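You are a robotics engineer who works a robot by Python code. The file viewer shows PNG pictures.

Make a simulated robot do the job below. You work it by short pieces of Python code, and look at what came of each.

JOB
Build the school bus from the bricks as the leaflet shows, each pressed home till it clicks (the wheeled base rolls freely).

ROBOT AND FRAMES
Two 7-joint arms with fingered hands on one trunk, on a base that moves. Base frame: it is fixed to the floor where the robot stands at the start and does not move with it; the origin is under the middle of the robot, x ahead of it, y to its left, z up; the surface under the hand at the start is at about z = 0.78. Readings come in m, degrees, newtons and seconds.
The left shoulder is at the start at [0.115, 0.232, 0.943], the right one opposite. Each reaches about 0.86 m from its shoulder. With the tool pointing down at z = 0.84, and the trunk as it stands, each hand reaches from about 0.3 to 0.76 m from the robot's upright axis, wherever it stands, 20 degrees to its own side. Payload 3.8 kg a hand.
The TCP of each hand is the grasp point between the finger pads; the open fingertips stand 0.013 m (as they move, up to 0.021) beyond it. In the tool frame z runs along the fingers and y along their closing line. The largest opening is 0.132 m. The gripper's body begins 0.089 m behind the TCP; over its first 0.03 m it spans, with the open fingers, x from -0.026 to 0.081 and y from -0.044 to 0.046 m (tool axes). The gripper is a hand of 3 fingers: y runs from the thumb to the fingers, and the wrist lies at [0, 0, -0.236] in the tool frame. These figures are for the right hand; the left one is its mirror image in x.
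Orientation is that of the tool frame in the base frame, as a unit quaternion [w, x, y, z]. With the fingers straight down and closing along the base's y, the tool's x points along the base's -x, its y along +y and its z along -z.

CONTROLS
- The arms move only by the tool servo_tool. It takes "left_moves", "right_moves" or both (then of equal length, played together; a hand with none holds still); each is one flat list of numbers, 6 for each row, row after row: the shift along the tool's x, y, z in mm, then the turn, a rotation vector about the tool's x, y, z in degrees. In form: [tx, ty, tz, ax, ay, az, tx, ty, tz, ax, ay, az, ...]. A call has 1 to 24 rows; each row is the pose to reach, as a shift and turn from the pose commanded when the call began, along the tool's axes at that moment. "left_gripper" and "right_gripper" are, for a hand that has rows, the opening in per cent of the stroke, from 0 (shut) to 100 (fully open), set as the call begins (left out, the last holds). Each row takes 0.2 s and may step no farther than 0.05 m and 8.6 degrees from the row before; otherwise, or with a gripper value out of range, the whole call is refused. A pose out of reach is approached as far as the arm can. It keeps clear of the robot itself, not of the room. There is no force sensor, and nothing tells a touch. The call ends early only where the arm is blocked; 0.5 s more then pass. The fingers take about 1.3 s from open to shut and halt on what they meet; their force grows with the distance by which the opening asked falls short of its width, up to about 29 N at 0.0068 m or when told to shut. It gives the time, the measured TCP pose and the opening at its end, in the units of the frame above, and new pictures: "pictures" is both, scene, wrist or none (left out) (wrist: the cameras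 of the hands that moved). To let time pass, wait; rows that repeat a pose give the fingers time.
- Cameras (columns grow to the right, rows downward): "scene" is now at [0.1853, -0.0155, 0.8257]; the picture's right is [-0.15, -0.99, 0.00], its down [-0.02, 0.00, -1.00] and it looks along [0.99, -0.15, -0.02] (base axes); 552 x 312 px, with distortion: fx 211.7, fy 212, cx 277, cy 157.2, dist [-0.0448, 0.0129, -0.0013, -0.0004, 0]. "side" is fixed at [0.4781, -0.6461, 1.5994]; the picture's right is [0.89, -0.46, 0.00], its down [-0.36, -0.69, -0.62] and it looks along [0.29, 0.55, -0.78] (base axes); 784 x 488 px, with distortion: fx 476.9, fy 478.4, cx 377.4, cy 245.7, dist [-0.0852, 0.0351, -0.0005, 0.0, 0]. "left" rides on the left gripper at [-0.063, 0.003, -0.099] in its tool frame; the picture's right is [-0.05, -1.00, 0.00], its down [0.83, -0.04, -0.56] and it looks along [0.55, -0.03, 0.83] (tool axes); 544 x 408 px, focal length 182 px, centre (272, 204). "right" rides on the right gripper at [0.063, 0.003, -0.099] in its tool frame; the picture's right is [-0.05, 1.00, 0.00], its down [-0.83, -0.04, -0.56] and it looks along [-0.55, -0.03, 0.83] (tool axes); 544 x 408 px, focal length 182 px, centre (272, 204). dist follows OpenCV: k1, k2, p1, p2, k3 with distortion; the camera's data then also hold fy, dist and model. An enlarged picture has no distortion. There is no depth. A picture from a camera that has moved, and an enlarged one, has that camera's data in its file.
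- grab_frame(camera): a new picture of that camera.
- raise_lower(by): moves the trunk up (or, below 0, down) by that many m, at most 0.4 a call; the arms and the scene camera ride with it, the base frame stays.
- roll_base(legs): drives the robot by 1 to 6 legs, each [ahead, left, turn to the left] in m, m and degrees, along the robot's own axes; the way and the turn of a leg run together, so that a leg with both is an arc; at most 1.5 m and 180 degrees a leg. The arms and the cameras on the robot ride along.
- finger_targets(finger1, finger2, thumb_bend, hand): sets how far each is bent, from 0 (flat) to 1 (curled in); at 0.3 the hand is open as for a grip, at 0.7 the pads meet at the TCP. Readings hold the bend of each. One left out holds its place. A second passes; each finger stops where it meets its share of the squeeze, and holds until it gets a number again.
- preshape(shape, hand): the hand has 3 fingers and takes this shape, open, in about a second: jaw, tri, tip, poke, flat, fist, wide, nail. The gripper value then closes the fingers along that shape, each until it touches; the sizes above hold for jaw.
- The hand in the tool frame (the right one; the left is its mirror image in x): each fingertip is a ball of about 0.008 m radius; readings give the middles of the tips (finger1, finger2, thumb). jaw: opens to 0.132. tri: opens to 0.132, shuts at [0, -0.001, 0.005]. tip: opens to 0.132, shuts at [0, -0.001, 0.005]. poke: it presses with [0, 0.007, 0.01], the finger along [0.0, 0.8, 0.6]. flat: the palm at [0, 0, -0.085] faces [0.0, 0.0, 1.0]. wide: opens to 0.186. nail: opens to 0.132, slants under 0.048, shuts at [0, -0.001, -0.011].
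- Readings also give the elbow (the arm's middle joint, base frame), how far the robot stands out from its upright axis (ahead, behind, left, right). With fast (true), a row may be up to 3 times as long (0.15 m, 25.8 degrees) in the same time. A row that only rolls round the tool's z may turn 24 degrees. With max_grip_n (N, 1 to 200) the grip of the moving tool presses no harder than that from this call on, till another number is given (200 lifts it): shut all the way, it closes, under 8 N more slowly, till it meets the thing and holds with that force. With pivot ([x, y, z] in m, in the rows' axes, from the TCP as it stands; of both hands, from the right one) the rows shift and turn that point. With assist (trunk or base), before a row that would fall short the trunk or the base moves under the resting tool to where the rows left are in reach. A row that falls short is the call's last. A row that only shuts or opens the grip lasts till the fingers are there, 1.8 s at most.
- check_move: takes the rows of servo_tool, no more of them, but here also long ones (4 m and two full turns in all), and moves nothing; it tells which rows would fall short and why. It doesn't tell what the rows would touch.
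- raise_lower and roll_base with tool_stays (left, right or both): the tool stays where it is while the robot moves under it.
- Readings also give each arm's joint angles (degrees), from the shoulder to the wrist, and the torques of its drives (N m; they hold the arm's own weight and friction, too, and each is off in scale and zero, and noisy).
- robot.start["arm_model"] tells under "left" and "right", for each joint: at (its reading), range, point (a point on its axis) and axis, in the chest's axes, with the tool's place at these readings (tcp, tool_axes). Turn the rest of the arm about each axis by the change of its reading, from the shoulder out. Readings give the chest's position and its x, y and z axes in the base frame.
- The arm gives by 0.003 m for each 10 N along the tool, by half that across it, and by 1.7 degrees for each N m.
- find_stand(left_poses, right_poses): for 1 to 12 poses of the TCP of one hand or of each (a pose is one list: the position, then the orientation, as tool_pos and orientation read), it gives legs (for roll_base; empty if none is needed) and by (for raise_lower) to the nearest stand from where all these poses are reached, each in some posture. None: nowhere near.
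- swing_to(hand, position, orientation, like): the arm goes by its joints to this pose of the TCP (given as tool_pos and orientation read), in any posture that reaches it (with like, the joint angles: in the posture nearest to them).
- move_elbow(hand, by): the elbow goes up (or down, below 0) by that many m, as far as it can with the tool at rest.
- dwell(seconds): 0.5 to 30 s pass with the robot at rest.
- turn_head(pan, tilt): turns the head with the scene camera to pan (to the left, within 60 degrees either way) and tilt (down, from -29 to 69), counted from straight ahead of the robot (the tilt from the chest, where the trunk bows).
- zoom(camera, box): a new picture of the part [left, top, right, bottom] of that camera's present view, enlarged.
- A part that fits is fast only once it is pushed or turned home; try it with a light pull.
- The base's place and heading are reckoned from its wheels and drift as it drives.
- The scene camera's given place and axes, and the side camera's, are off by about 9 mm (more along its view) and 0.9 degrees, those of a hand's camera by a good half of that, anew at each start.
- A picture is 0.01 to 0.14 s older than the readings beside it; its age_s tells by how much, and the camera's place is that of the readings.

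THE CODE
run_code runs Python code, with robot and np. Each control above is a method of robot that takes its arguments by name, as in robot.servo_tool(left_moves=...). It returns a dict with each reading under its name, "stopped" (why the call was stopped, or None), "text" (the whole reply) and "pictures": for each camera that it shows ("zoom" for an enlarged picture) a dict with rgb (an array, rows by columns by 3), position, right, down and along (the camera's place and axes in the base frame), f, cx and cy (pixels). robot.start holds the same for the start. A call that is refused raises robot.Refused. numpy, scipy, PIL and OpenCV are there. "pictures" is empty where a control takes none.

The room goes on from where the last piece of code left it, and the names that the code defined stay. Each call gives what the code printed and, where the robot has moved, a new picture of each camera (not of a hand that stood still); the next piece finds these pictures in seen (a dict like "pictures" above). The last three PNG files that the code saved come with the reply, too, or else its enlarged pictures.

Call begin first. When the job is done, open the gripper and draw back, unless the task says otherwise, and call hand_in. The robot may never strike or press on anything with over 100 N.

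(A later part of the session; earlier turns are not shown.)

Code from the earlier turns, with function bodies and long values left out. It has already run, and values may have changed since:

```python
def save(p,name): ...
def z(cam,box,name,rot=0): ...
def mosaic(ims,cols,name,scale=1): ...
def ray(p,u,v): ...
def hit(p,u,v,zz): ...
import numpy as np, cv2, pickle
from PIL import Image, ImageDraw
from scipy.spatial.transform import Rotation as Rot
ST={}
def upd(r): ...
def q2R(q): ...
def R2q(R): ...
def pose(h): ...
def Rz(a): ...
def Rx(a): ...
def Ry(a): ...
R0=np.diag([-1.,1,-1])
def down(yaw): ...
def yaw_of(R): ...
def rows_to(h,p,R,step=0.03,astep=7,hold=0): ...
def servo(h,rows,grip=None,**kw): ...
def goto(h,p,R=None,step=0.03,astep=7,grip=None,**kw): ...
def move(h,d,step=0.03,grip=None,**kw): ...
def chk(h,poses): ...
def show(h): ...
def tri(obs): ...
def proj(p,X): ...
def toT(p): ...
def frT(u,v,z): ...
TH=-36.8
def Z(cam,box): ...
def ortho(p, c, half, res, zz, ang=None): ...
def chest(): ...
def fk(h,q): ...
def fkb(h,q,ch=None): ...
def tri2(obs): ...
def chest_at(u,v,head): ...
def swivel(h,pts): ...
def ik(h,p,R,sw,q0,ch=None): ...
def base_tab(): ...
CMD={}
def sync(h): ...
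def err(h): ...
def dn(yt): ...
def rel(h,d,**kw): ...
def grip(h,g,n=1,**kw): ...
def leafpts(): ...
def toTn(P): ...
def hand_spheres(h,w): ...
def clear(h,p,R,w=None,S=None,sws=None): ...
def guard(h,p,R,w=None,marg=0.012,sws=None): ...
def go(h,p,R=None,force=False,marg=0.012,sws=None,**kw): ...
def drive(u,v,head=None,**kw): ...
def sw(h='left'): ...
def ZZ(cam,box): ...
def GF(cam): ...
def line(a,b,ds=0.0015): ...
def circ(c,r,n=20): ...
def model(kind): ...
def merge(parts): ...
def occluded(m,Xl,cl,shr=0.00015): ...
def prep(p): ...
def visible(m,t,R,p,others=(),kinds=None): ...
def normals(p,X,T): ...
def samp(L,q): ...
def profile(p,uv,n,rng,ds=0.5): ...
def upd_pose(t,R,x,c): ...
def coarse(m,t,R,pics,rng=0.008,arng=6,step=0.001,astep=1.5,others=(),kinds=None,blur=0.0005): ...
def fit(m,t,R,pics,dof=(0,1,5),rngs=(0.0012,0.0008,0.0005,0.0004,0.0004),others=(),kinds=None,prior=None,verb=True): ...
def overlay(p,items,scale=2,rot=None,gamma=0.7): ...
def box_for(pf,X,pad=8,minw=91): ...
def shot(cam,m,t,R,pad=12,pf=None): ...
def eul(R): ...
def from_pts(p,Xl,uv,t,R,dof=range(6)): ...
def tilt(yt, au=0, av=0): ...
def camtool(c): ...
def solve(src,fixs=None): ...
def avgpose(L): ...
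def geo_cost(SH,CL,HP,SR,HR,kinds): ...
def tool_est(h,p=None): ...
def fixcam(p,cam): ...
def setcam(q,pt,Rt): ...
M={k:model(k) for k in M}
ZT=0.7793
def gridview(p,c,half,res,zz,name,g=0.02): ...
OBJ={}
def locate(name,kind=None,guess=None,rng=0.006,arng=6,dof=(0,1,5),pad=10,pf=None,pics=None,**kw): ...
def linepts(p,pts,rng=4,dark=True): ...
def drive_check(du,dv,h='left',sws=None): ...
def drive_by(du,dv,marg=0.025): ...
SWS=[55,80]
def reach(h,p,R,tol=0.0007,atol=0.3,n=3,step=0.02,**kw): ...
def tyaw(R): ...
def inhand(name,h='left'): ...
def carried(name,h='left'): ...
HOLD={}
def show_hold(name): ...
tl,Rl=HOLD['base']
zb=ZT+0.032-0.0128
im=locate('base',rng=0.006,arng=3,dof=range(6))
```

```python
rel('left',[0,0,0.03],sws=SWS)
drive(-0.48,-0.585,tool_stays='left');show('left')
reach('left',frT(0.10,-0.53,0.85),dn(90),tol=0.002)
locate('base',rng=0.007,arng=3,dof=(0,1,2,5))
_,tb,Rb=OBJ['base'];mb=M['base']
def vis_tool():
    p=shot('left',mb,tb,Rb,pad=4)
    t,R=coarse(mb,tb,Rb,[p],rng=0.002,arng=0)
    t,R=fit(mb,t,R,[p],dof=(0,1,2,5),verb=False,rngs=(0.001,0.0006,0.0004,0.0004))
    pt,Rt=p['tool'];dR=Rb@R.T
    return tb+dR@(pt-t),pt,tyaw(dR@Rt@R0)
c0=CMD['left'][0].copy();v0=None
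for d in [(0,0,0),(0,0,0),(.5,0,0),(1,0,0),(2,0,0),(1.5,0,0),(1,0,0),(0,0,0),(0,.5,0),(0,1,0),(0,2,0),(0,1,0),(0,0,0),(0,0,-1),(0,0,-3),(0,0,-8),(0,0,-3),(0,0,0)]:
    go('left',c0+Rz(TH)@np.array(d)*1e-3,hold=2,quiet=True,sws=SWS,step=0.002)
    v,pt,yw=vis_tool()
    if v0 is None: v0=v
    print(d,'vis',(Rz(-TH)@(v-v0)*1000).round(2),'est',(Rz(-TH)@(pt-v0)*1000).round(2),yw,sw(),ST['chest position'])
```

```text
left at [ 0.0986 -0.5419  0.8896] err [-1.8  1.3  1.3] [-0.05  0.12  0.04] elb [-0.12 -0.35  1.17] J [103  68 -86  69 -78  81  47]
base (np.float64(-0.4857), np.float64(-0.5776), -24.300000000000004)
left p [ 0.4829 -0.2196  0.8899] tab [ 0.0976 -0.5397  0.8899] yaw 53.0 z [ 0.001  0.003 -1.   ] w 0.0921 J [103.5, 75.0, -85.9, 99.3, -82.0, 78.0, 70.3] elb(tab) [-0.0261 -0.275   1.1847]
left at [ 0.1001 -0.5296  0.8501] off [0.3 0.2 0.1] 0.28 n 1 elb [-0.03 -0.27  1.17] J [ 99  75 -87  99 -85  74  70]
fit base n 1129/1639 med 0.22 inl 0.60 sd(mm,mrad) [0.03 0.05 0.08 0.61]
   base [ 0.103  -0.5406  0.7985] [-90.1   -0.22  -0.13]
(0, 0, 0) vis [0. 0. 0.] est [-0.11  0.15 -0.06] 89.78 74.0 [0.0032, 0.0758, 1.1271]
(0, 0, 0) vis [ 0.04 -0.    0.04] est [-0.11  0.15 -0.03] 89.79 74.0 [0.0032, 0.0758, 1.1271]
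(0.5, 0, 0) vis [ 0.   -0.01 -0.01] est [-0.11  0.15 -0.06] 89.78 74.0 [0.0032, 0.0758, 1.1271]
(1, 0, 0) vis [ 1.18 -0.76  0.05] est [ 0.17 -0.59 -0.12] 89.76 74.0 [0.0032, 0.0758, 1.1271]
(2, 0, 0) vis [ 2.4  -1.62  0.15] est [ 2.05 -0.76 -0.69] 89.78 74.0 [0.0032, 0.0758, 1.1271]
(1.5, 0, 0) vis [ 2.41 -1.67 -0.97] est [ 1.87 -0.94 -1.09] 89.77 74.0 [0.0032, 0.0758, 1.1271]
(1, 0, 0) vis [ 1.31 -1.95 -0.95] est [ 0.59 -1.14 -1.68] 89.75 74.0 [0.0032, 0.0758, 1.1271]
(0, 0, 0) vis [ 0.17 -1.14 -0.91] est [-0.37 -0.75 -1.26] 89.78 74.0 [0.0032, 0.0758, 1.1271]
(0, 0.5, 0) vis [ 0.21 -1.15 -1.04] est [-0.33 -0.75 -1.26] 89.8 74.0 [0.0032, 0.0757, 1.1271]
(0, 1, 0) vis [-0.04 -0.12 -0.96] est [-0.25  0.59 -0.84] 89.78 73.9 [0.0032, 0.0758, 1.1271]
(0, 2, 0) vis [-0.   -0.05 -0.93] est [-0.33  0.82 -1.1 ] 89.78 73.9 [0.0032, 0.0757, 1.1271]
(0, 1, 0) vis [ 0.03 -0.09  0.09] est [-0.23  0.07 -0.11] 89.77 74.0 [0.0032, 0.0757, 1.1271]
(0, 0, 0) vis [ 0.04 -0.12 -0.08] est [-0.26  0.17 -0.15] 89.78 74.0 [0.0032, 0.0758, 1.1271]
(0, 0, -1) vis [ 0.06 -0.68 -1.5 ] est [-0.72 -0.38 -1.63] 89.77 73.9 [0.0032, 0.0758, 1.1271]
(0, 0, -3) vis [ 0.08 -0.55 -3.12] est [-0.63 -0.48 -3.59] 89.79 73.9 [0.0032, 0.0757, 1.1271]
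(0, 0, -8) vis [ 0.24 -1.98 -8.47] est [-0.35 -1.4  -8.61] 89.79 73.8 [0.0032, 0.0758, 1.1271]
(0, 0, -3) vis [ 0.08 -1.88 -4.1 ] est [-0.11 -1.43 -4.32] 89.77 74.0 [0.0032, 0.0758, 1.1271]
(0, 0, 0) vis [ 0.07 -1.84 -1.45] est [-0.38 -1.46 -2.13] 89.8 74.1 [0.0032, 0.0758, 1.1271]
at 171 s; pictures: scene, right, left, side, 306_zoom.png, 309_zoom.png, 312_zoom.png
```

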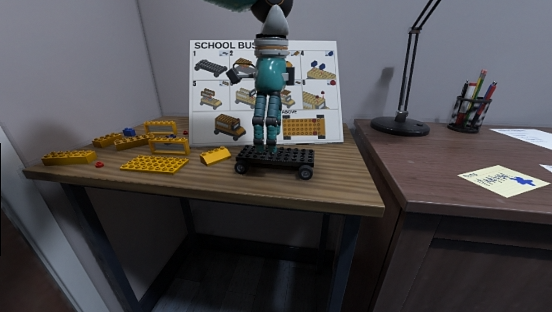

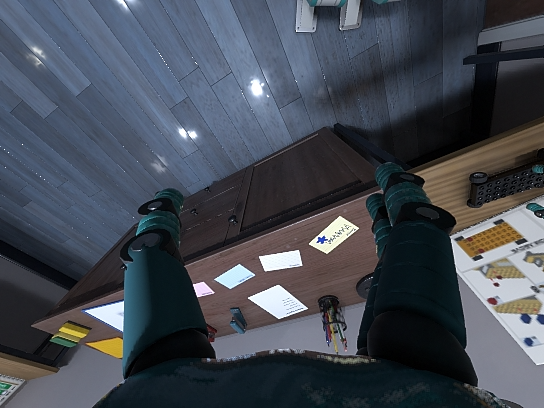

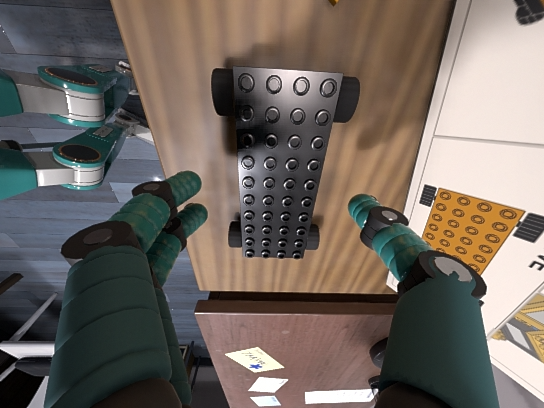

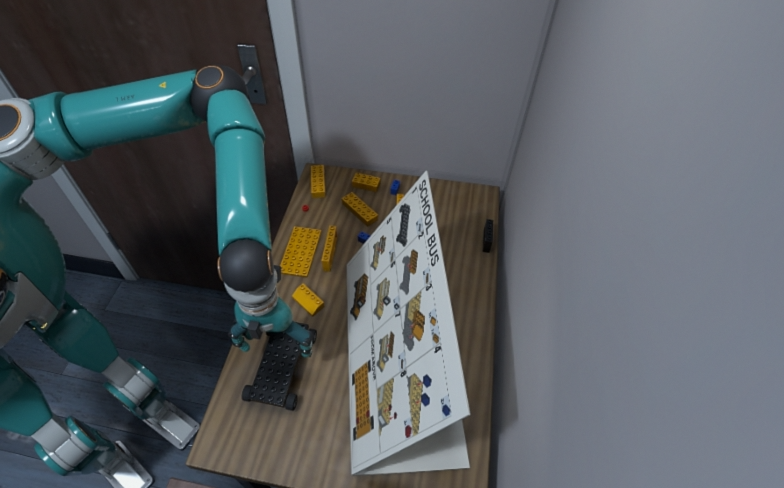

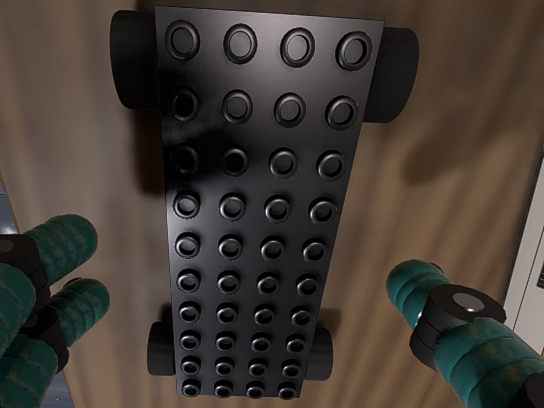

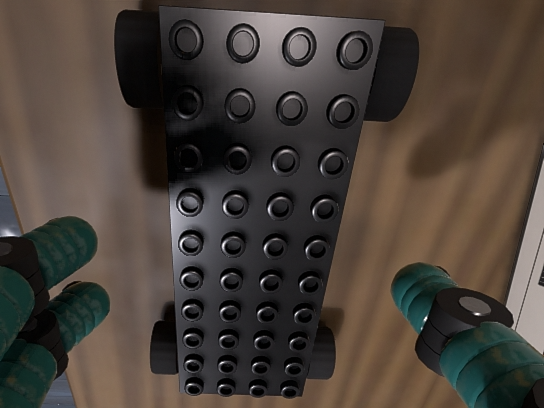

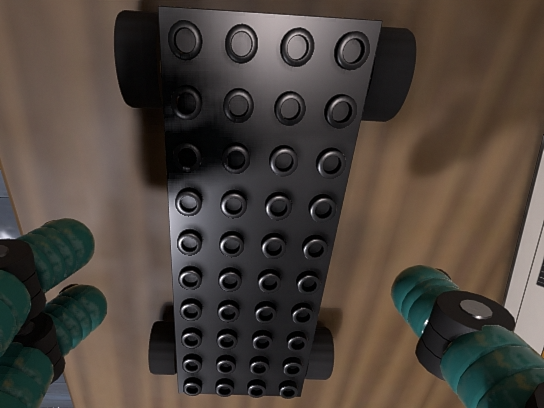

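```python
def plan(stand,pos,R,sws=(55,70,85),w=0.05,q7s=(-150,150)):
    ch=chest_at(*stand);out=[]
    for s_ in sws:
        best=None
        for q7 in q7s:
            q,e,s,pts=ik('left',frT(*pos),R,s_,[90,95,-90,80,-75,70,q7],ch)
            if best is None or e+abs(s-s_)<best[0]: best=(e+abs(s-s_),q,s,pts)
        _,q,s,pts=best
        o,d=clear('left',frT(*pos),R,w=w,S=pts[1],sws=[s])
        print('  ',stand,pos,'sw %d'%s,'e %.1f'%best[0],'d %.3f'%d,q.round(0),{k:round(float(v),3) for k,v in o.items() if v<0.045})
for st in [(-0.48,-0.585,-25),(-0.44,-0.68,-25),(-0.56,-0.55,-25)]:
    print('b26B');plan(st,(0.047,-0.058,0.795),dn(287))
for st in [(-0.44,-0.55,-25),(-0.38,-0.63,-25)]:
    print('b24');plan(st,(0.16,-0.041,0.795),dn(263.5),w=0.08)
for st in [(-0.38,-0.53,-25),(-0.33,-0.58,-25)]:
    print('seatA');plan(st,(0.233,-0.045,0.795),dn(264.6),w=0.03)
Image.fromarray(np.zeros((8,8,3),np.uint8)).save('a.png')
```

```text
b26B
   (-0.48, -0.585, -25) (0.047, -0.058, 0.795) sw 53 e 1.4 d 0.513 [ 128.  123. -147.   80.  -70.   57. -167.] {'hand-wall': 0.025, 'arm-wall': 0.04, 'arm-handle': 0.019}
   (-0.48, -0.585, -25) (0.047, -0.058, 0.795) sw 53 e 16.4 d 0.513 [ 128.  123. -147.   80.  -70.   57. -167.] {'hand-wall': 0.025, 'arm-wall': 0.04, 'arm-handle': 0.019}
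   (-0.48, -0.585, -25) (0.047, -0.058, 0.795) sw 53 e 31.3 d 0.513 [ 128.  123. -147.   80.  -70.   57. -167.] {'hand-wall': 0.025, 'arm-wall': 0.04, 'arm-handle': 0.019}
b26B
   (-0.44, -0.68, -25) (0.047, -0.058, 0.795) sw 28 e 26.5 d 0.554 [ 105.  117. -147.   66.  -38.   50.  163.] {'hand-wall': 0.025}
   (-0.44, -0.68, -25) (0.047, -0.058, 0.795) sw 74 e 33.0 d 0.560 [ 143.  139. -144.   73.  -90.   70. -172.] {'hand-wall': 0.025, 'arm-handle': 0.027}
   (-0.44, -0.68, -25) (0.047, -0.058, 0.795) sw 74 e 38.1 d 0.560 [ 143.  139. -144.   73.  -90.   70. -172.] {'hand-wall': 0.025, 'arm-handle': 0.027}
b26B
   (-0.56, -0.55, -25) (0.047, -0.058, 0.795) sw 54 e 0.0 d 0.549 [  17.  101.  -30.   67.  -65.   63. -164.] {'hand-wall': 0.025, 'arm-wall': 0.038, 'arm-handle': 0.007}
   (-0.56, -0.55, -25) (0.047, -0.058, 0.795) sw 69 e 0.0 d 0.551 [   6.   93.   -7.   67.  -78.   71. -161.] {'hand-wall': 0.025, 'arm-wall': 0.037, 'arm-handle': -0.007}
   (-0.56, -0.55, -25) (0.047, -0.058, 0.795) sw 77 e 7.4 d 0.551 [   5.   89.    0.   67.  -85.   76. -161.] {'hand-wall': 0.025, 'arm-wall': 0.037, 'arm-handle': -0.012}
b24
   (-0.44, -0.55, -25) (0.16, -0.041, 0.795) sw 54 e 0.0 d 0.554 [ 10. 100. -23.  65. -65.  64. 170.] {'hand-wall': 0.019, 'arm-wall': 0.035}
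   (-0.44, -0.55, -25) (0.16, -0.041, 0.795) sw 62 e 7.3 d 0.555 [  4.  96. -11.  65. -72.  68. 172.] {'hand-wall': 0.019, 'arm-wall': 0.033, 'arm-handle': 0.032}
   (-0.44, -0.55, -25) (0.16, -0.041, 0.795) sw 66 e 19.1 d 0.555 [  3.  95.  -7.  65. -75.  69. 172.] {'hand-wall': 0.019, 'arm-wall': 0.032, 'arm-handle': 0.027}
b24
   (-0.38, -0.63, -25) (0.16, -0.041, 0.795) sw 26 e 28.1 d 0.559 [  86.  110. -128.   63.  -35.   51.  145.] {'hand-wall': 0.019, 'arm-wall': 0.044}
   (-0.38, -0.63, -25) (0.16, -0.041, 0.795) sw 26 e 43.1 d 0.559 [  86.  110. -128.   63.  -35.   51.  145.] {'hand-wall': 0.019, 'arm-wall': 0.044}
   (-0.38, -0.63, -25) (0.16, -0.041, 0.795) sw 26 e 58.1 d 0.559 [  86.  110. -128.   63.  -35.   51.  145.] {'hand-wall': 0.019, 'arm-wall': 0.044}
seatA
   (-0.38, -0.53, -25) (0.233, -0.045, 0.795) sw 48 e 6.8 d 0.547 [ 45. 104. -64.  68. -59.  59. 172.] {'hand-wall': 0.023, 'arm-wall': 0.039}
   (-0.38, -0.53, -25) (0.233, -0.045, 0.795) sw 48 e 21.8 d 0.547 [ 45. 104. -64.  68. -59.  59. 172.] {'hand-wall': 0.023, 'arm-wall': 0.039}
   (-0.38, -0.53, -25) (0.233, -0.045, 0.795) sw 78 e 33.5 d 0.553 [   1.   89.    4.   75.  -90.   74. -172.] {'hand-wall': 0.023, 'arm-wall': 0.022, 'arm-handle': 0.005}
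seatA
   (-0.33, -0.58, -25) (0.233, -0.045, 0.795) sw 36 e 18.5 d 0.541 [ 111.  110. -143.   70.  -49.   51.  160.] {'hand-wall': 0.023, 'arm-wall': 0.043}
   (-0.33, -0.58, -25) (0.233, -0.045, 0.795) sw 36 e 33.5 d 0.541 [ 112.  110. -143.   70.  -49.   51.  160.] {'hand-wall': 0.023, 'arm-wall': 0.043}
   (-0.33, -0.58, -25) (0.233, -0.045, 0.795) sw 36 e 48.5 d 0.541 [ 112.  110. -144.   70.  -49.   51.  160.] {'hand-wall': 0.023, 'arm-wall': 0.043}
at 171 s; pictures: a.png
```

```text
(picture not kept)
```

```python
lib10=r'''
def quietpic(): Image.fromarray(np.zeros((4,4,3),np.uint8)).save('a.png')
def gw(w): return float(np.clip(w/0.00132,0,100))
def hover(name,yt,z=0.865,open_w=None,R=None,back=0.0):
    _,t,_=OBJ[name];R=dn(yt) if R is None else R
    p=np.r_[t[:2],ZT+0.015]-R[:,2]*(z-ZT-0.015)/(-R[2,2])
    go('left',p,R,sws=SWS,grip=None if open_w is None else gw(open_w),hold=2)
def near_yaw(a,ref): return a+180*np.round((ref-a)/180)
'''
exec(lib10)
go('left',frT(0.09,-0.50,0.90),dn(80),sws=SWS)
go('left',frT(0.09,-0.30,0.90),dn(60),sws=SWS,grip=88)
hover('b26A',51.2,0.86)
locate('b26A',dof=(0,1,2,5))
_,t,R=OBJ['b26A'];yt=near_yaw(tyaw(R)+90,51)
reach('left',np.r_[t[:2],0.83],dn(yt),tol=0.001)
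im=locate('b26A',rng=0.002,arng=0,dof=(0,1,2,5));_,t,R=OBJ['b26A'];yt=near_yaw(tyaw(R)+90,51)
reach('left',np.r_[t[:2],ZT+0.019],dn(yt),tol=0.001,step=0.008)
im.save('a.png')
```

```text
left at [ 0.0908 -0.4995  0.8992] err [ 0.9 -0.1 -0.8] [ 0.06  0.15 -0.13] elb [-0.05 -0.24  1.19] J [102  82 -84 104 -82  79  58]
left at [ 0.0927 -0.3015  0.9012] err [ 1.2 -2.8  1.2] [-0.11 -0.02 -0.13] elb [-0.15 -0.13  1.22] J [ 90 108 -83 105 -77  73  10]
left at [ 0.1626 -0.1329  0.8595] err [-1.7 -1.3 -0.5] [ 0.13 -0.1   0.08] elb [-0.12 -0.15  1.19] J [ 85 102 -94  66 -63  68 -37]
fit b26 n 535/663 med 0.18 inl 0.75 sd(mm,mrad) [0.04 0.03 0.1  0.68]
   b26A [ 0.1646 -0.134   0.7799] [-38.8   0.    0. ]
left at [ 0.1648 -0.1349  0.8297] off [-0.4 -0.8 -0.3] 0.11 n 2 elb [-0.11 -0.15  1.18] J [ 82  99 -95  64 -61  65 -37]
fit b26 n 538/663 med 0.20 inl 0.76 sd(mm,mrad) [0.04 0.03 0.08 0.72]
   b26A [ 0.1637 -0.1346  0.7794] [-38.82   0.     0.  ]
left at [ 0.1636 -0.1346  0.7988] off [-0.   0.   0.5] 0.11 n 3 elb [-0.1  -0.16  1.17] J [ 78  97 -95  63 -59  61 -38]
at 181 s; pictures: scene, left, side, a.png
```

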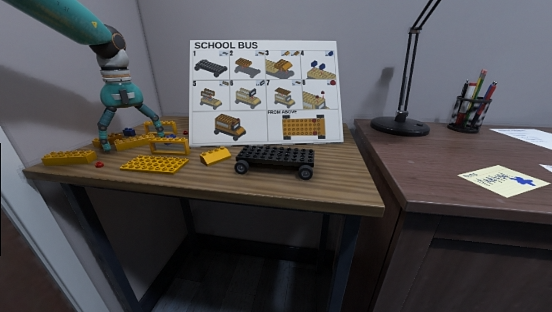

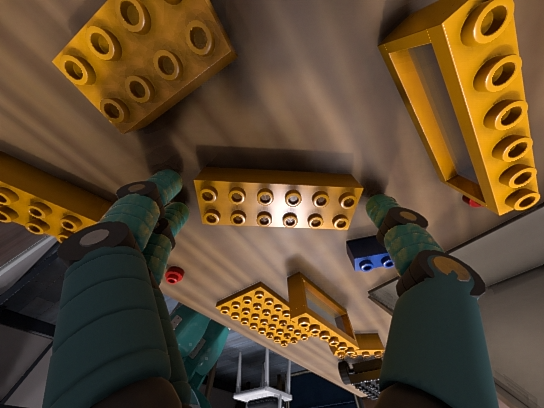

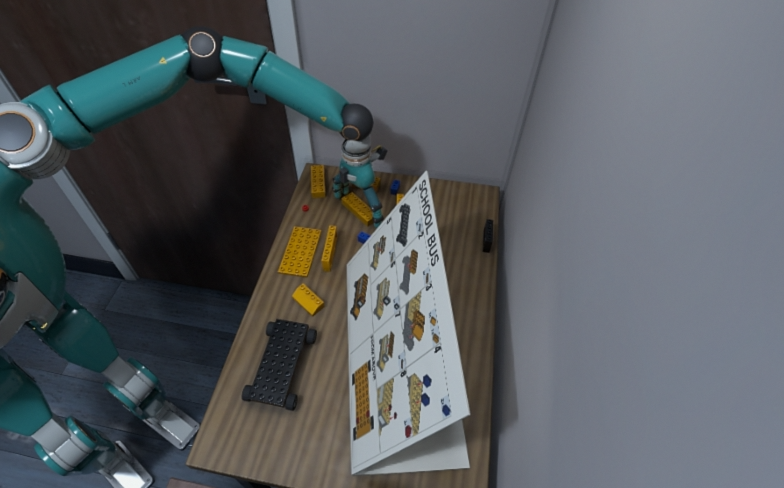

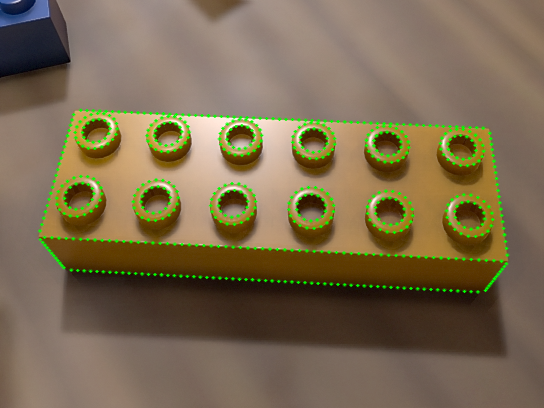

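```python
def take(name,f=20,lift=0.05,pre=None,R=None):
    if pre is not None: grip('left',gw(pre))
    grip('left',0,n=2,max_grip_n=f)
    inhand(name);show_hold(name)
    rel('left',[0,0,0.012],step=0.004,sws=SWS,quiet=True)
    rel('left',[0,0,lift-0.012],step=0.012,sws=SWS,hold=2)
    carried(name);print('width',ST['left_width'])
    im=locate(name,rng=0.003,arng=4.5,dof=range(6) if OBJ[name][0]!='red' else range(5));inhand(name);show_hold(name);return im
im=take('b26A',f=25,lift=0.09,pre=0.102);im.save('a.png')
go('left',frT(0.09,-0.30,0.89),dn(30),sws=SWS)
go('left',frT(0.087,-0.508,0.87),dn(0),sws=SWS,hold=2)
print(ST['left_width'])
```

```text
width 0.0994 tips [[-0.0126, 0.0588, 0.0049], [0.0123, 0.0591, 0.0053], [-0.0007, -0.0596, 0.0042]]
width 0.0878 tips [[-0.0127, 0.0526, 0.0053], [0.0114, 0.0523, 0.0053], [-0.0005, -0.0544, 0.0054]]
   in hand b26A [-0.1  0.  19.3] [-90.07   0.01  -0.08]
left at [ 0.1628 -0.1335  0.8868] err [ 0.9  1.2 -2.6] [ 0.25 -0.23  0.26] elb [-0.12 -0.14  1.2 ] J [ 85 104 -89  67 -65  73 -36]
width 0.0871
fit b26 n 533/651 med 0.24 inl 0.73 sd(mm,mrad) [0.06 0.04 0.07 1.95 2.18 1.29]
   b26A [ 0.1635 -0.1338  0.8688] [-38.86   0.26  -0.41]
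   in hand b26A [-1.  -0.5 18.9] [-90.11   0.24  -0.46]
left at [ 0.0904 -0.2979  0.8895] err [ 1.5  1.4 -0.5] [-0.    0.    0.15] elb [-0.15 -0.14  1.21] J [ 87 108 -81 104 -77  72 -20]
left at [ 0.0864 -0.5085  0.8693] err [-0.8 -0.  -0.7] [0.14 0.07 0.33] elb [-0.04 -0.24  1.17] J [ 94  79 -78 104 -86  78 -19]
0.0871
at 191 s; pictures: scene, left, side, a.png
```

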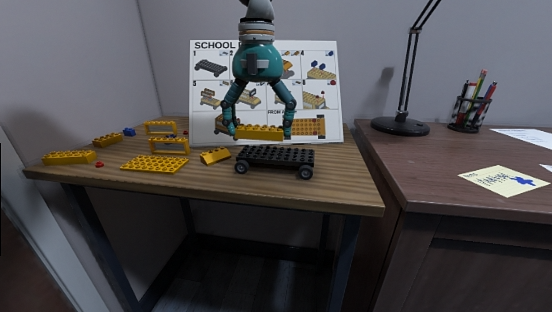

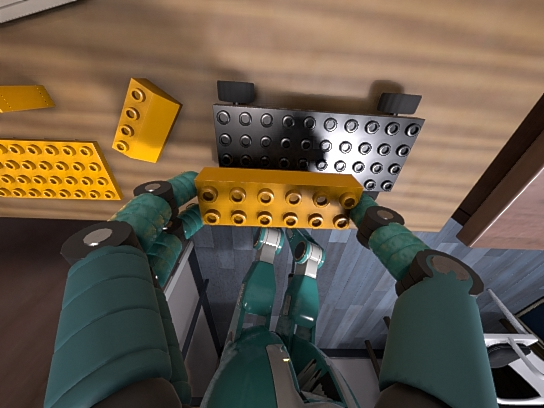

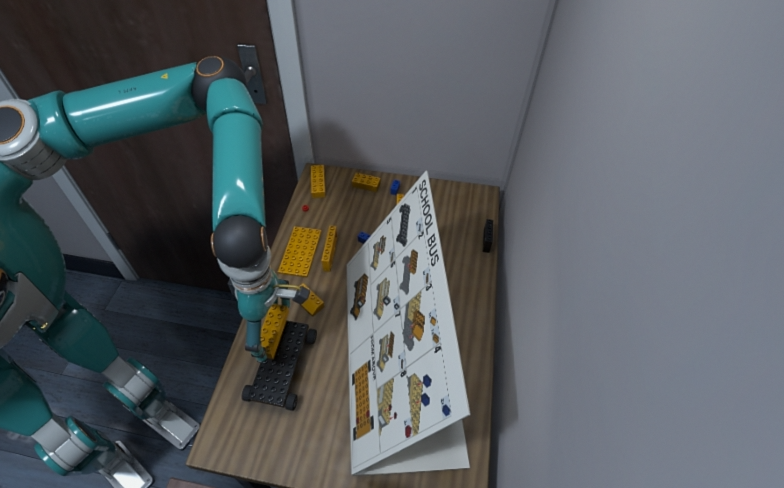

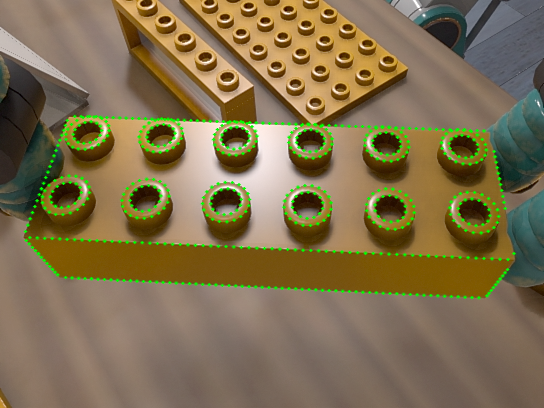

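```python
lib11=r'''
Z1=0.0128;Z2=Z1+0.0192;Z3=Z2+0.0384;Z4=Z3+0.0064
TGT=dict(b26A=(-0.032,-0.016,Z1),b26B=(-0.032,0.016,Z1),b24=(0.032,0,Z1),slope=(0.064,0,Z1),seatA=(-0.056,0,Z2),seatB=(-0.008,0,Z2),
 winA=(-0.032,0.024,Z2),winB=(-0.032,-0.024,Z2),scr=(0.040,0,Z2),roof=(-0.016,0,Z3),redA=(0.040,0.024,Z4),redB=(0.040,-0.024,Z4))
KIND=dict(b26A='b26',b26B='b26',b24='b24',slope='slope',seatA='seat',seatB='seat',winA='win',winB='win',scr='scr',roof='roof',redA='red',redB='red')
PLACED=[]
def asm(skip=None):
    return merge([(M['base'],(0,0,0))]+[(M[KIND[n]],TGT[n]) for n in PLACED if n!=skip])
def level(R): return Rz(TH+tyaw(R))
def relpose(name):
    _,t,R=OBJ[name];_,tb,Rb=OBJ['base']
    d=Rb.T@(t-tb)-np.array(TGT[name]);Rl=Rb.T@R
    if KIND[name]=='red': Rl=Rl@Rz(-Rot.from_matrix(Rl).as_euler('ZYX',degrees=True)[0])
    elif KIND[name]!='slope' and Rl[0,0]<0: Rl=Rl@Rz(180)
    return d,Rl
def measure(name,held=True,rng=0.003,brng=0.0015,dof=None,verb=False,prior=None,tiles=True,bdof=(0,1,2,5)):
    if held: carried(name)
    kind,t,R=OBJ[name];m=M[kind];_,tb,Rb=OBJ['base'];Rb=level(Rb);A=asm(name)
    pf=GF('left')
    Xa=A['X']@Rb.T+tb;va=visible(A,tb,Rb,pf,[(m,t,R)])
    pa=ZZ('left',box_for(pf,Xa[va],6));pb=ZZ('left',box_for(pf,m['X']@R.T+t,6))
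    ob=[(m,t,R)]
    tb,Rb=coarse(A,tb,Rb,[pa],rng=rng,arng=1.5 if rng>0.002 else 0,others=ob)
    tb,Rb=fit(A,tb,Rb,[pa,pb],dof=bdof,others=ob,verb=verb,rngs=(0.0012,0.0008,0.0005,0.0004));ia=fit.info['inl']
    oa=[(A,tb,Rb)]
    if dof is None: dof=range(5) if kind=='red' else range(6)
    if brng>0: t,R=coarse(m,t,R,[pb],rng=brng,arng=0 if kind=='red' else 1.5,step=0.0005,others=oa)
    t,R=fit(m,t,R,[pb],dof=dof,others=oa,verb=verb,prior=prior,rngs=(0.001,0.0008,0.0005,0.0004,0.0004));ib=fit.info['inl']
    OBJ['base']=('base',tb,Rb);OBJ[name]=(kind,t,R)
    if held: inhand(name)
    d,Rl=relpose(name)
    print('  %s rel mm'%name,(d*1000).round(2),'yaw,pitch,roll',Rot.from_matrix(Rl).as_euler('ZYX',degrees=True).round(2),'inl %.2f %.2f'%(ia,ib),'bus',toT(tb),tyaw(Rb),'hand',(HOLD[name][0]*1000).round(1) if held else '')
    measure.pics=(pa,pb);measure.items=[(A,tb,Rb),(m,t,R)]
    return d,Rl
def mpic(name='a.png',scale=1.5): mosaic([overlay(p,measure.items,scale) for p in measure.pics],2,name)
def correct(name,hz,gain=1.0,rot=True,step=0.005,xy=True,off=(0,0),**kw):
    d,Rl=relpose(name);_,t,R=OBJ[name];_,tb,Rb=OBJ['base']
    e=np.array([off[0],off[1],hz])-d
    e[:2]*=gain if xy else 0
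    dR=Rb@Rl.T@Rb.T if rot else np.eye(3)
    pt,Rt=tool_est('left');dp=(t+Rb@e)+dR@(pt-t)-pt
    go('left',CMD['left'][0]+dp,dR@CMD['left'][1],step=step,hold=2,quiet=True,sws=SWS,**kw)
def align(name,hz,tol=0.0005,atol=0.4,n=6,**kw):
    for i in range(n+1):
        d,Rl=measure(name,**kw);a=np.degrees(Rot.from_matrix(Rl).magnitude())
        if (np.abs(d[:2]).max()<tol and abs(d[2]-hz)<0.0015 and a<atol) : return True
        if i<n: correct(name,hz,gain=1.0 if np.abs(d[:2]).max()>0.002 else 0.8,rot=a>0.25)
    return False
'''
exec(lib11)
OBJ['base']=('base',OBJ['base'][1],level(OBJ['base'][2]))
measure('b26A',rng=0.006,verb=True);mpic('b.png')
correct('b26A',0.015)
print(align('b26A',0.007));mpic()
```

```text
fit asm n 1298/1852 med 0.28 inl 0.62 sd(mm,mrad) [0.03 0.02 0.06 0.51]
fit b26 n 518/632 med 0.33 inl 0.72 sd(mm,mrad) [0.07 0.05 0.07 2.23 2.28 1.52]
  b26A rel mm [ 1.68  1.12 39.22] yaw,pitch,roll [ 0.06  0.36 -0.52] inl 0.62 0.72 bus [ 0.1027 -0.5394  0.7988] -89.97 hand [-1.2 -0.5 18.9]
  b26A rel mm [-0.11  0.62 15.8 ] yaw,pitch,roll [-0.02 -0.14  0.35] inl 0.59 0.70 bus [ 0.1032 -0.5396  0.7987] -90.05 hand [-1.3 -0.5 18.9]
  b26A rel mm [-0.92 -0.91  5.47] yaw,pitch,roll [-0.08 -0.25 -0.15] inl 0.62 0.73 bus [ 0.1031 -0.5391  0.799 ] -90.04 hand [-1.2 -0.5 18.9]
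  b26A rel mm [-0.19 -0.71  6.31] yaw,pitch,roll [-0.04  0.2  -0.24] inl 0.63 0.74 bus [ 0.1028 -0.5399  0.7994] -90.08 hand [-1.3 -0.5 18.9]
  b26A rel mm [0.74 0.69 7.44] yaw,pitch,roll [-0.07 -0.17  0.37] inl 0.61 0.71 bus [ 0.1029 -0.539   0.7992] -89.99 hand [-1.3 -0.5 18.9]
  b26A rel mm [0.51 0.16 7.3 ] yaw,pitch,roll [-0.07  0.27 -0.14] inl 0.62 0.70 bus [ 0.1028 -0.5395  0.7992] -90.0 hand [-1.3 -0.5 18.9]
  b26A rel mm [-0.5  -0.19  6.63] yaw,pitch,roll [ 0.22 -0.07 -0.12] inl 0.63 0.71 bus [ 0.1029 -0.5399  0.7991] -90.06 hand [-1.3 -0.5 18.9]
True
at 196 s; pictures: scene, left, side, b.png, a.png
```

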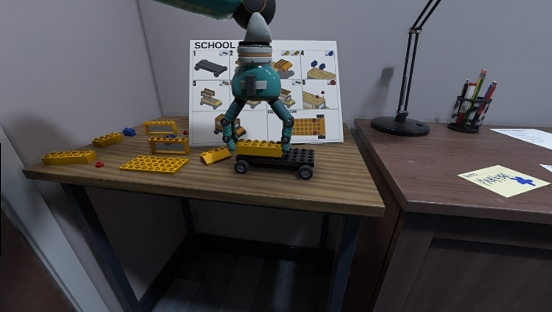

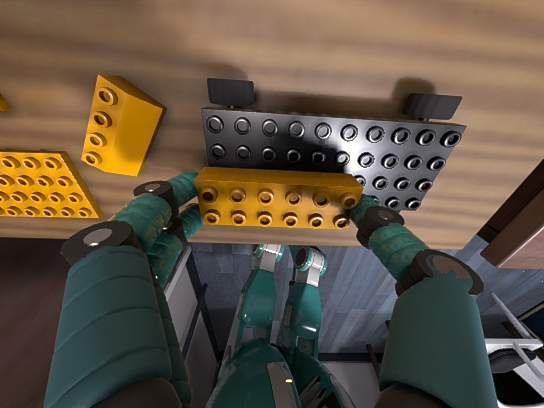

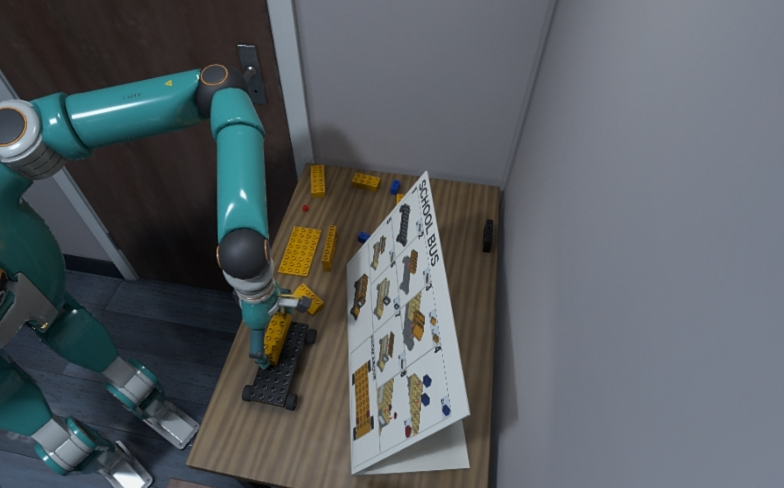

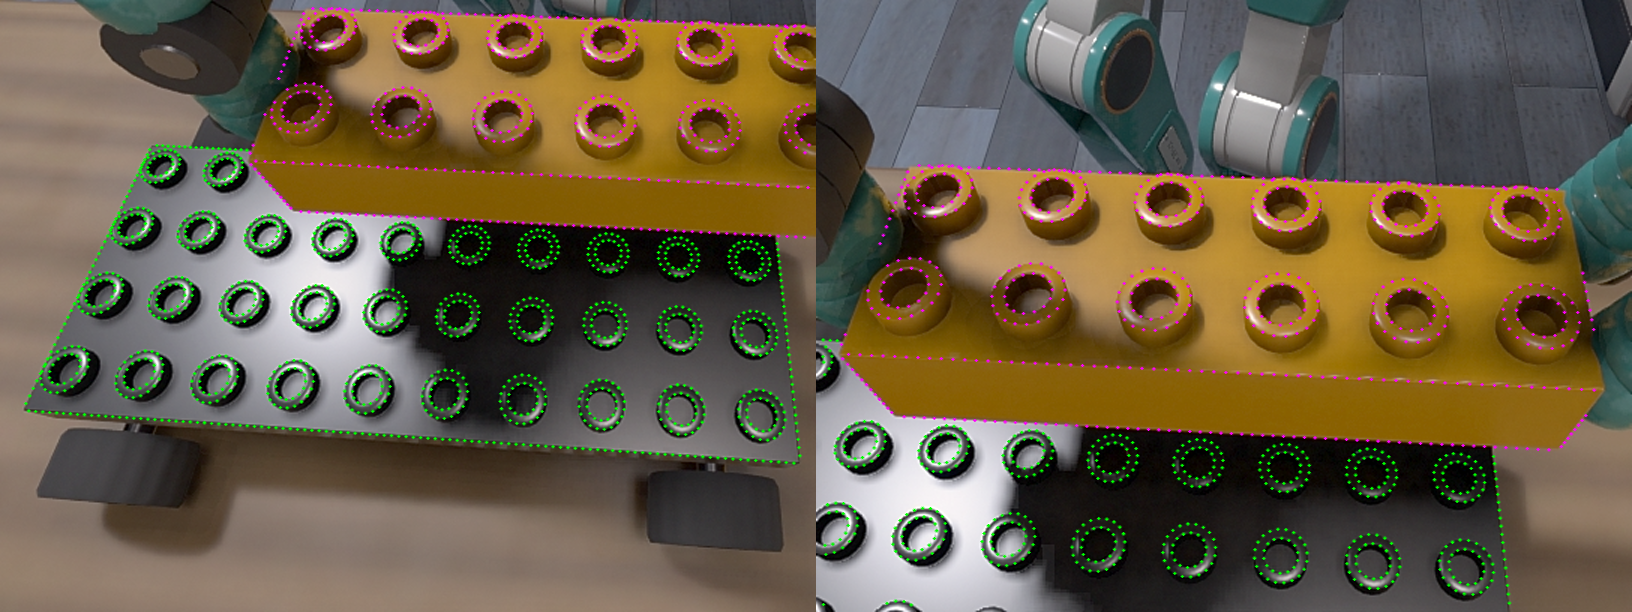

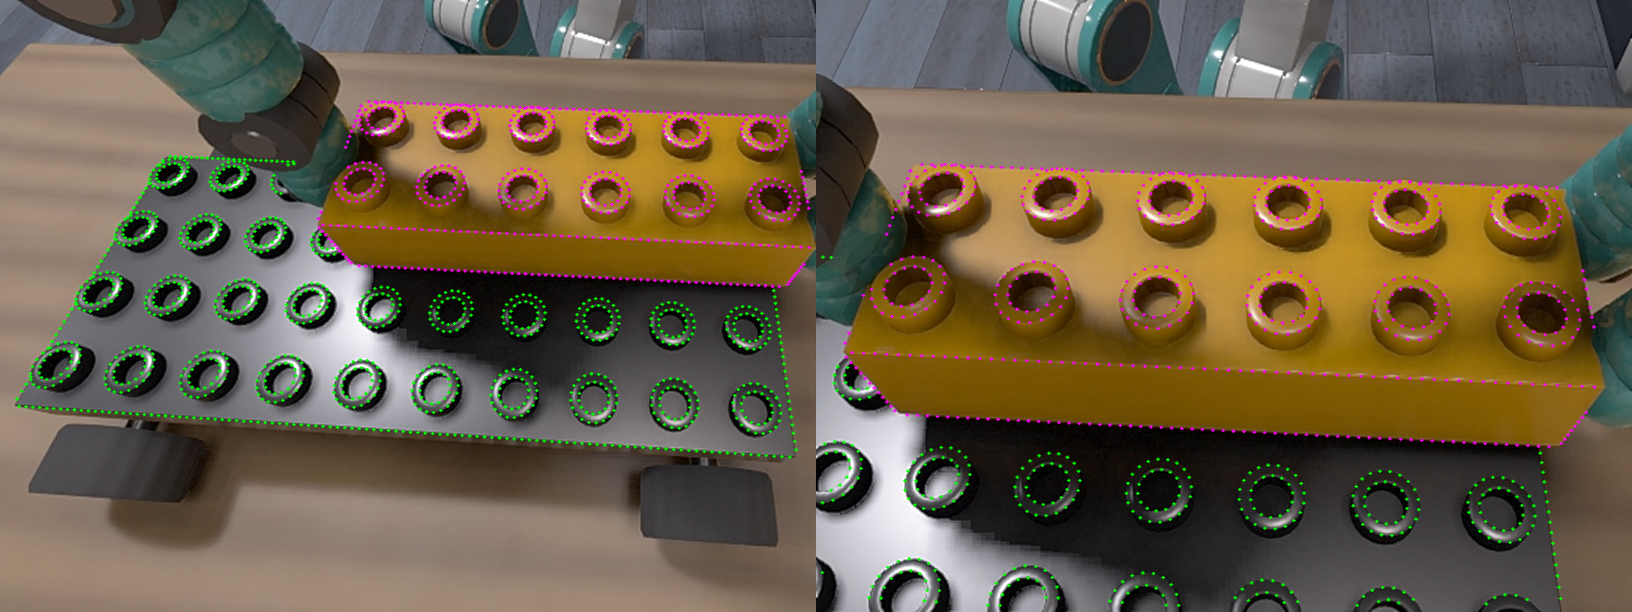

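```python
def down_step(name,dz,dxy=(0,0),**kw):
    Rb=OBJ['base'][2]
    go('left',CMD['left'][0]+Rb@np.array([dxy[0],dxy[1],-dz]),step=0.001,hold=2,quiet=True,sws=SWS)
    print('cmd-est',((CMD['left'][0]-tool_est('left')[0])*1000).round(1),'tq',ST['left_joint torques'][:4],'w',ST['left_width'])
    return measure(name,rng=0.002,**kw)
for i in range(5):
    down_step('b26A',0.0017)
mpic()
z('scene',[225,125,325,185],'b.png')
```

```text
cmd-est [-0.1 -0.1  0.4] tq [11.68, 7.55, 4.25, -0.29] w 0.0871
  b26A rel mm [-0.47 -0.18  5.5 ] yaw,pitch,roll [ 0.22 -0.04 -0.15] inl 0.62 0.73 bus [ 0.1034 -0.5391  0.7991] -89.95 hand [-1.2 -0.5 18.9]
cmd-est [-0.9  0.   1.4] tq [10.72, 7.51, 3.87, 0.11] w 0.087
  b26A rel mm [-0.66  0.55  4.04] yaw,pitch,roll [ 0.21 -0.09 -0.32] inl 0.63 0.71 bus [ 0.1034 -0.5389  0.798 ] -89.99 hand [-1.2 -0.5 18.8]
cmd-est [-0.5  0.2 -0.2] tq [10.05, 6.32, 2.74, 0.53] w 0.087
  b26A rel mm [-0.67  0.47  4.03] yaw,pitch,roll [ 0.28 -0.22  0.05] inl 0.61 0.70 bus [ 0.1034 -0.5394  0.7981] -90.02 hand [-1.3 -0.5 18.6]
cmd-est [ 1.   0.7 -2.1] tq [9.87, 6.09, 2.55, -0.03] w 0.087
  b26A rel mm [ 0.02 -0.13  3.33] yaw,pitch,roll [ 0.08 -0.18  0.15] inl 0.62 0.74 bus [ 0.1031 -0.5399  0.7991] -89.94 hand [-1.3 -0.5 18.5]
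cmd-est [ 0.8  0.4 -3.7] tq [9.23, 6.44, 2.18, -0.02] w 0.087
  b26A rel mm [ 0.02 -0.13  3.33] yaw,pitch,roll [ 0.04 -0.13 -0.  ] inl 0.61 0.75 bus [ 0.103  -0.5396  0.7991] -89.97 hand [-1.2 -0.5 18.4]
at 201 s; pictures: scene, left, side, a.png, b.png
```

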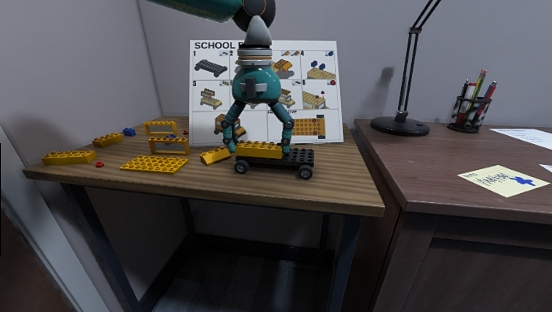

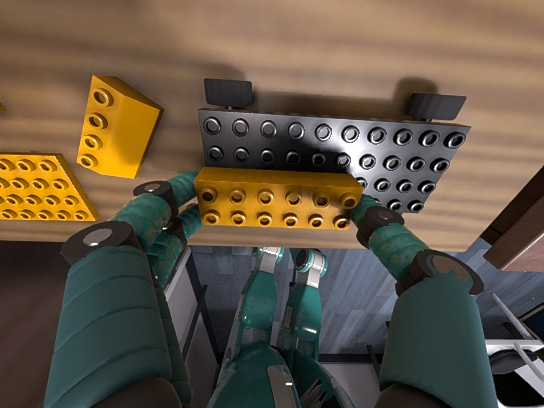

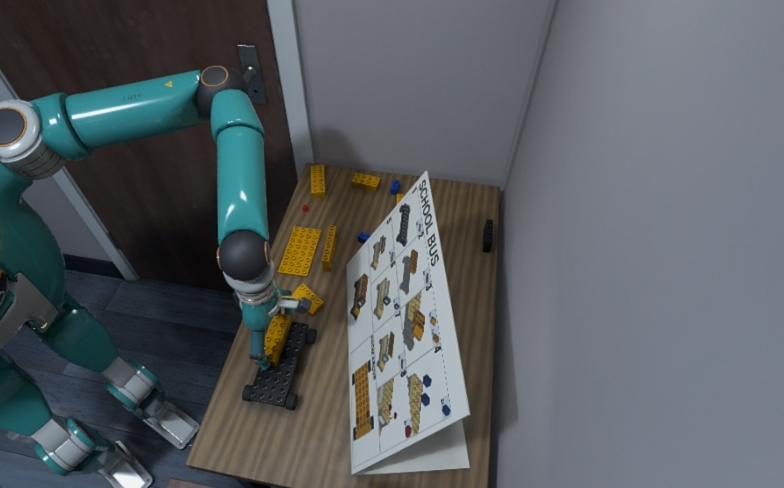

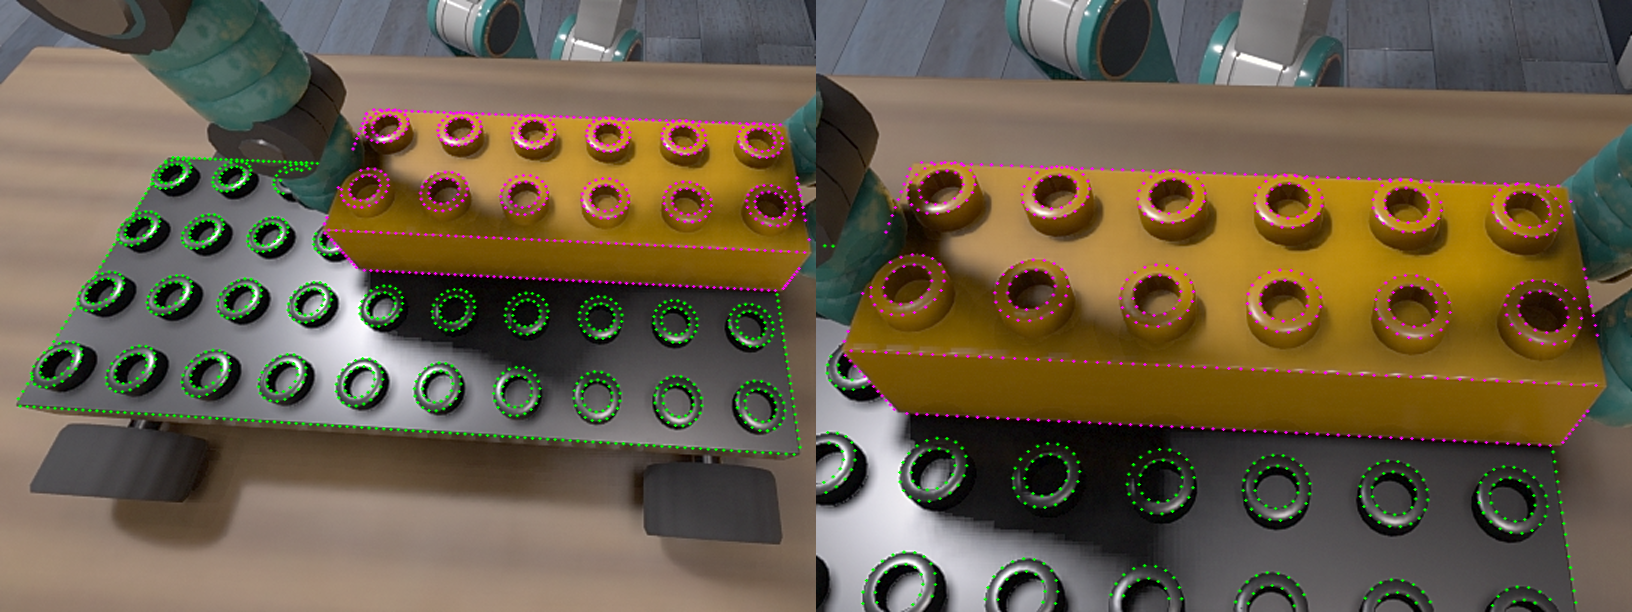

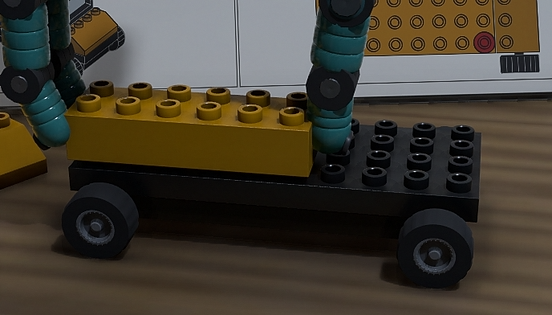

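```python
for i in range(4):
    d,_=down_step('b26A',0.002)
    if d[2]<0.0006: break
mpic()
z('scene',[225,125,325,185],'b.png')
```

```text
cmd-est [ 1.4  0.6 -4.6] tq [8.07, 5.74, 1.28, -0.32] w 0.087
  b26A rel mm [ 0.02 -0.1   3.28] yaw,pitch,roll [ 0.03 -0.11 -0.32] inl 0.61 0.74 bus [ 0.1025 -0.54    0.7983] -89.99 hand [-1.1 -0.4 18.2]
cmd-est [ 0.8  0.4 -6.3] tq [6.46, 5.63, 0.0, -0.2] w 0.0869
  b26A rel mm [ 0.01 -0.11  3.15] yaw,pitch,roll [ 0.01 -0.16 -0.2 ] inl 0.62 0.74 bus [ 0.1029 -0.5394  0.7984] -89.91 hand [-1.1 -0.4 18. ]
cmd-est [ 1.   0.7 -8.2] tq [5.73, 5.0, -0.14, -0.25] w 0.0869
  b26A rel mm [ 0.02 -0.08  3.14] yaw,pitch,roll [ 0.03 -0.13 -0.22] inl 0.62 0.71 bus [ 0.1029 -0.5399  0.7983] -89.96 hand [-1.1 -0.4 17.8]
cmd-est [ 0.7  1.  -9.9] tq [4.39, 4.34, -1.39, -0.27] w 0.087
  b26A rel mm [ 0.06 -0.1   2.96] yaw,pitch,roll [ 0.06 -0.25 -0.09] inl 0.63 0.72 bus [ 0.1033 -0.5399  0.7985] -90.04 hand [-1.1 -0.4 17.6]
at 205 s; pictures: scene, side, a.png, b.png
```

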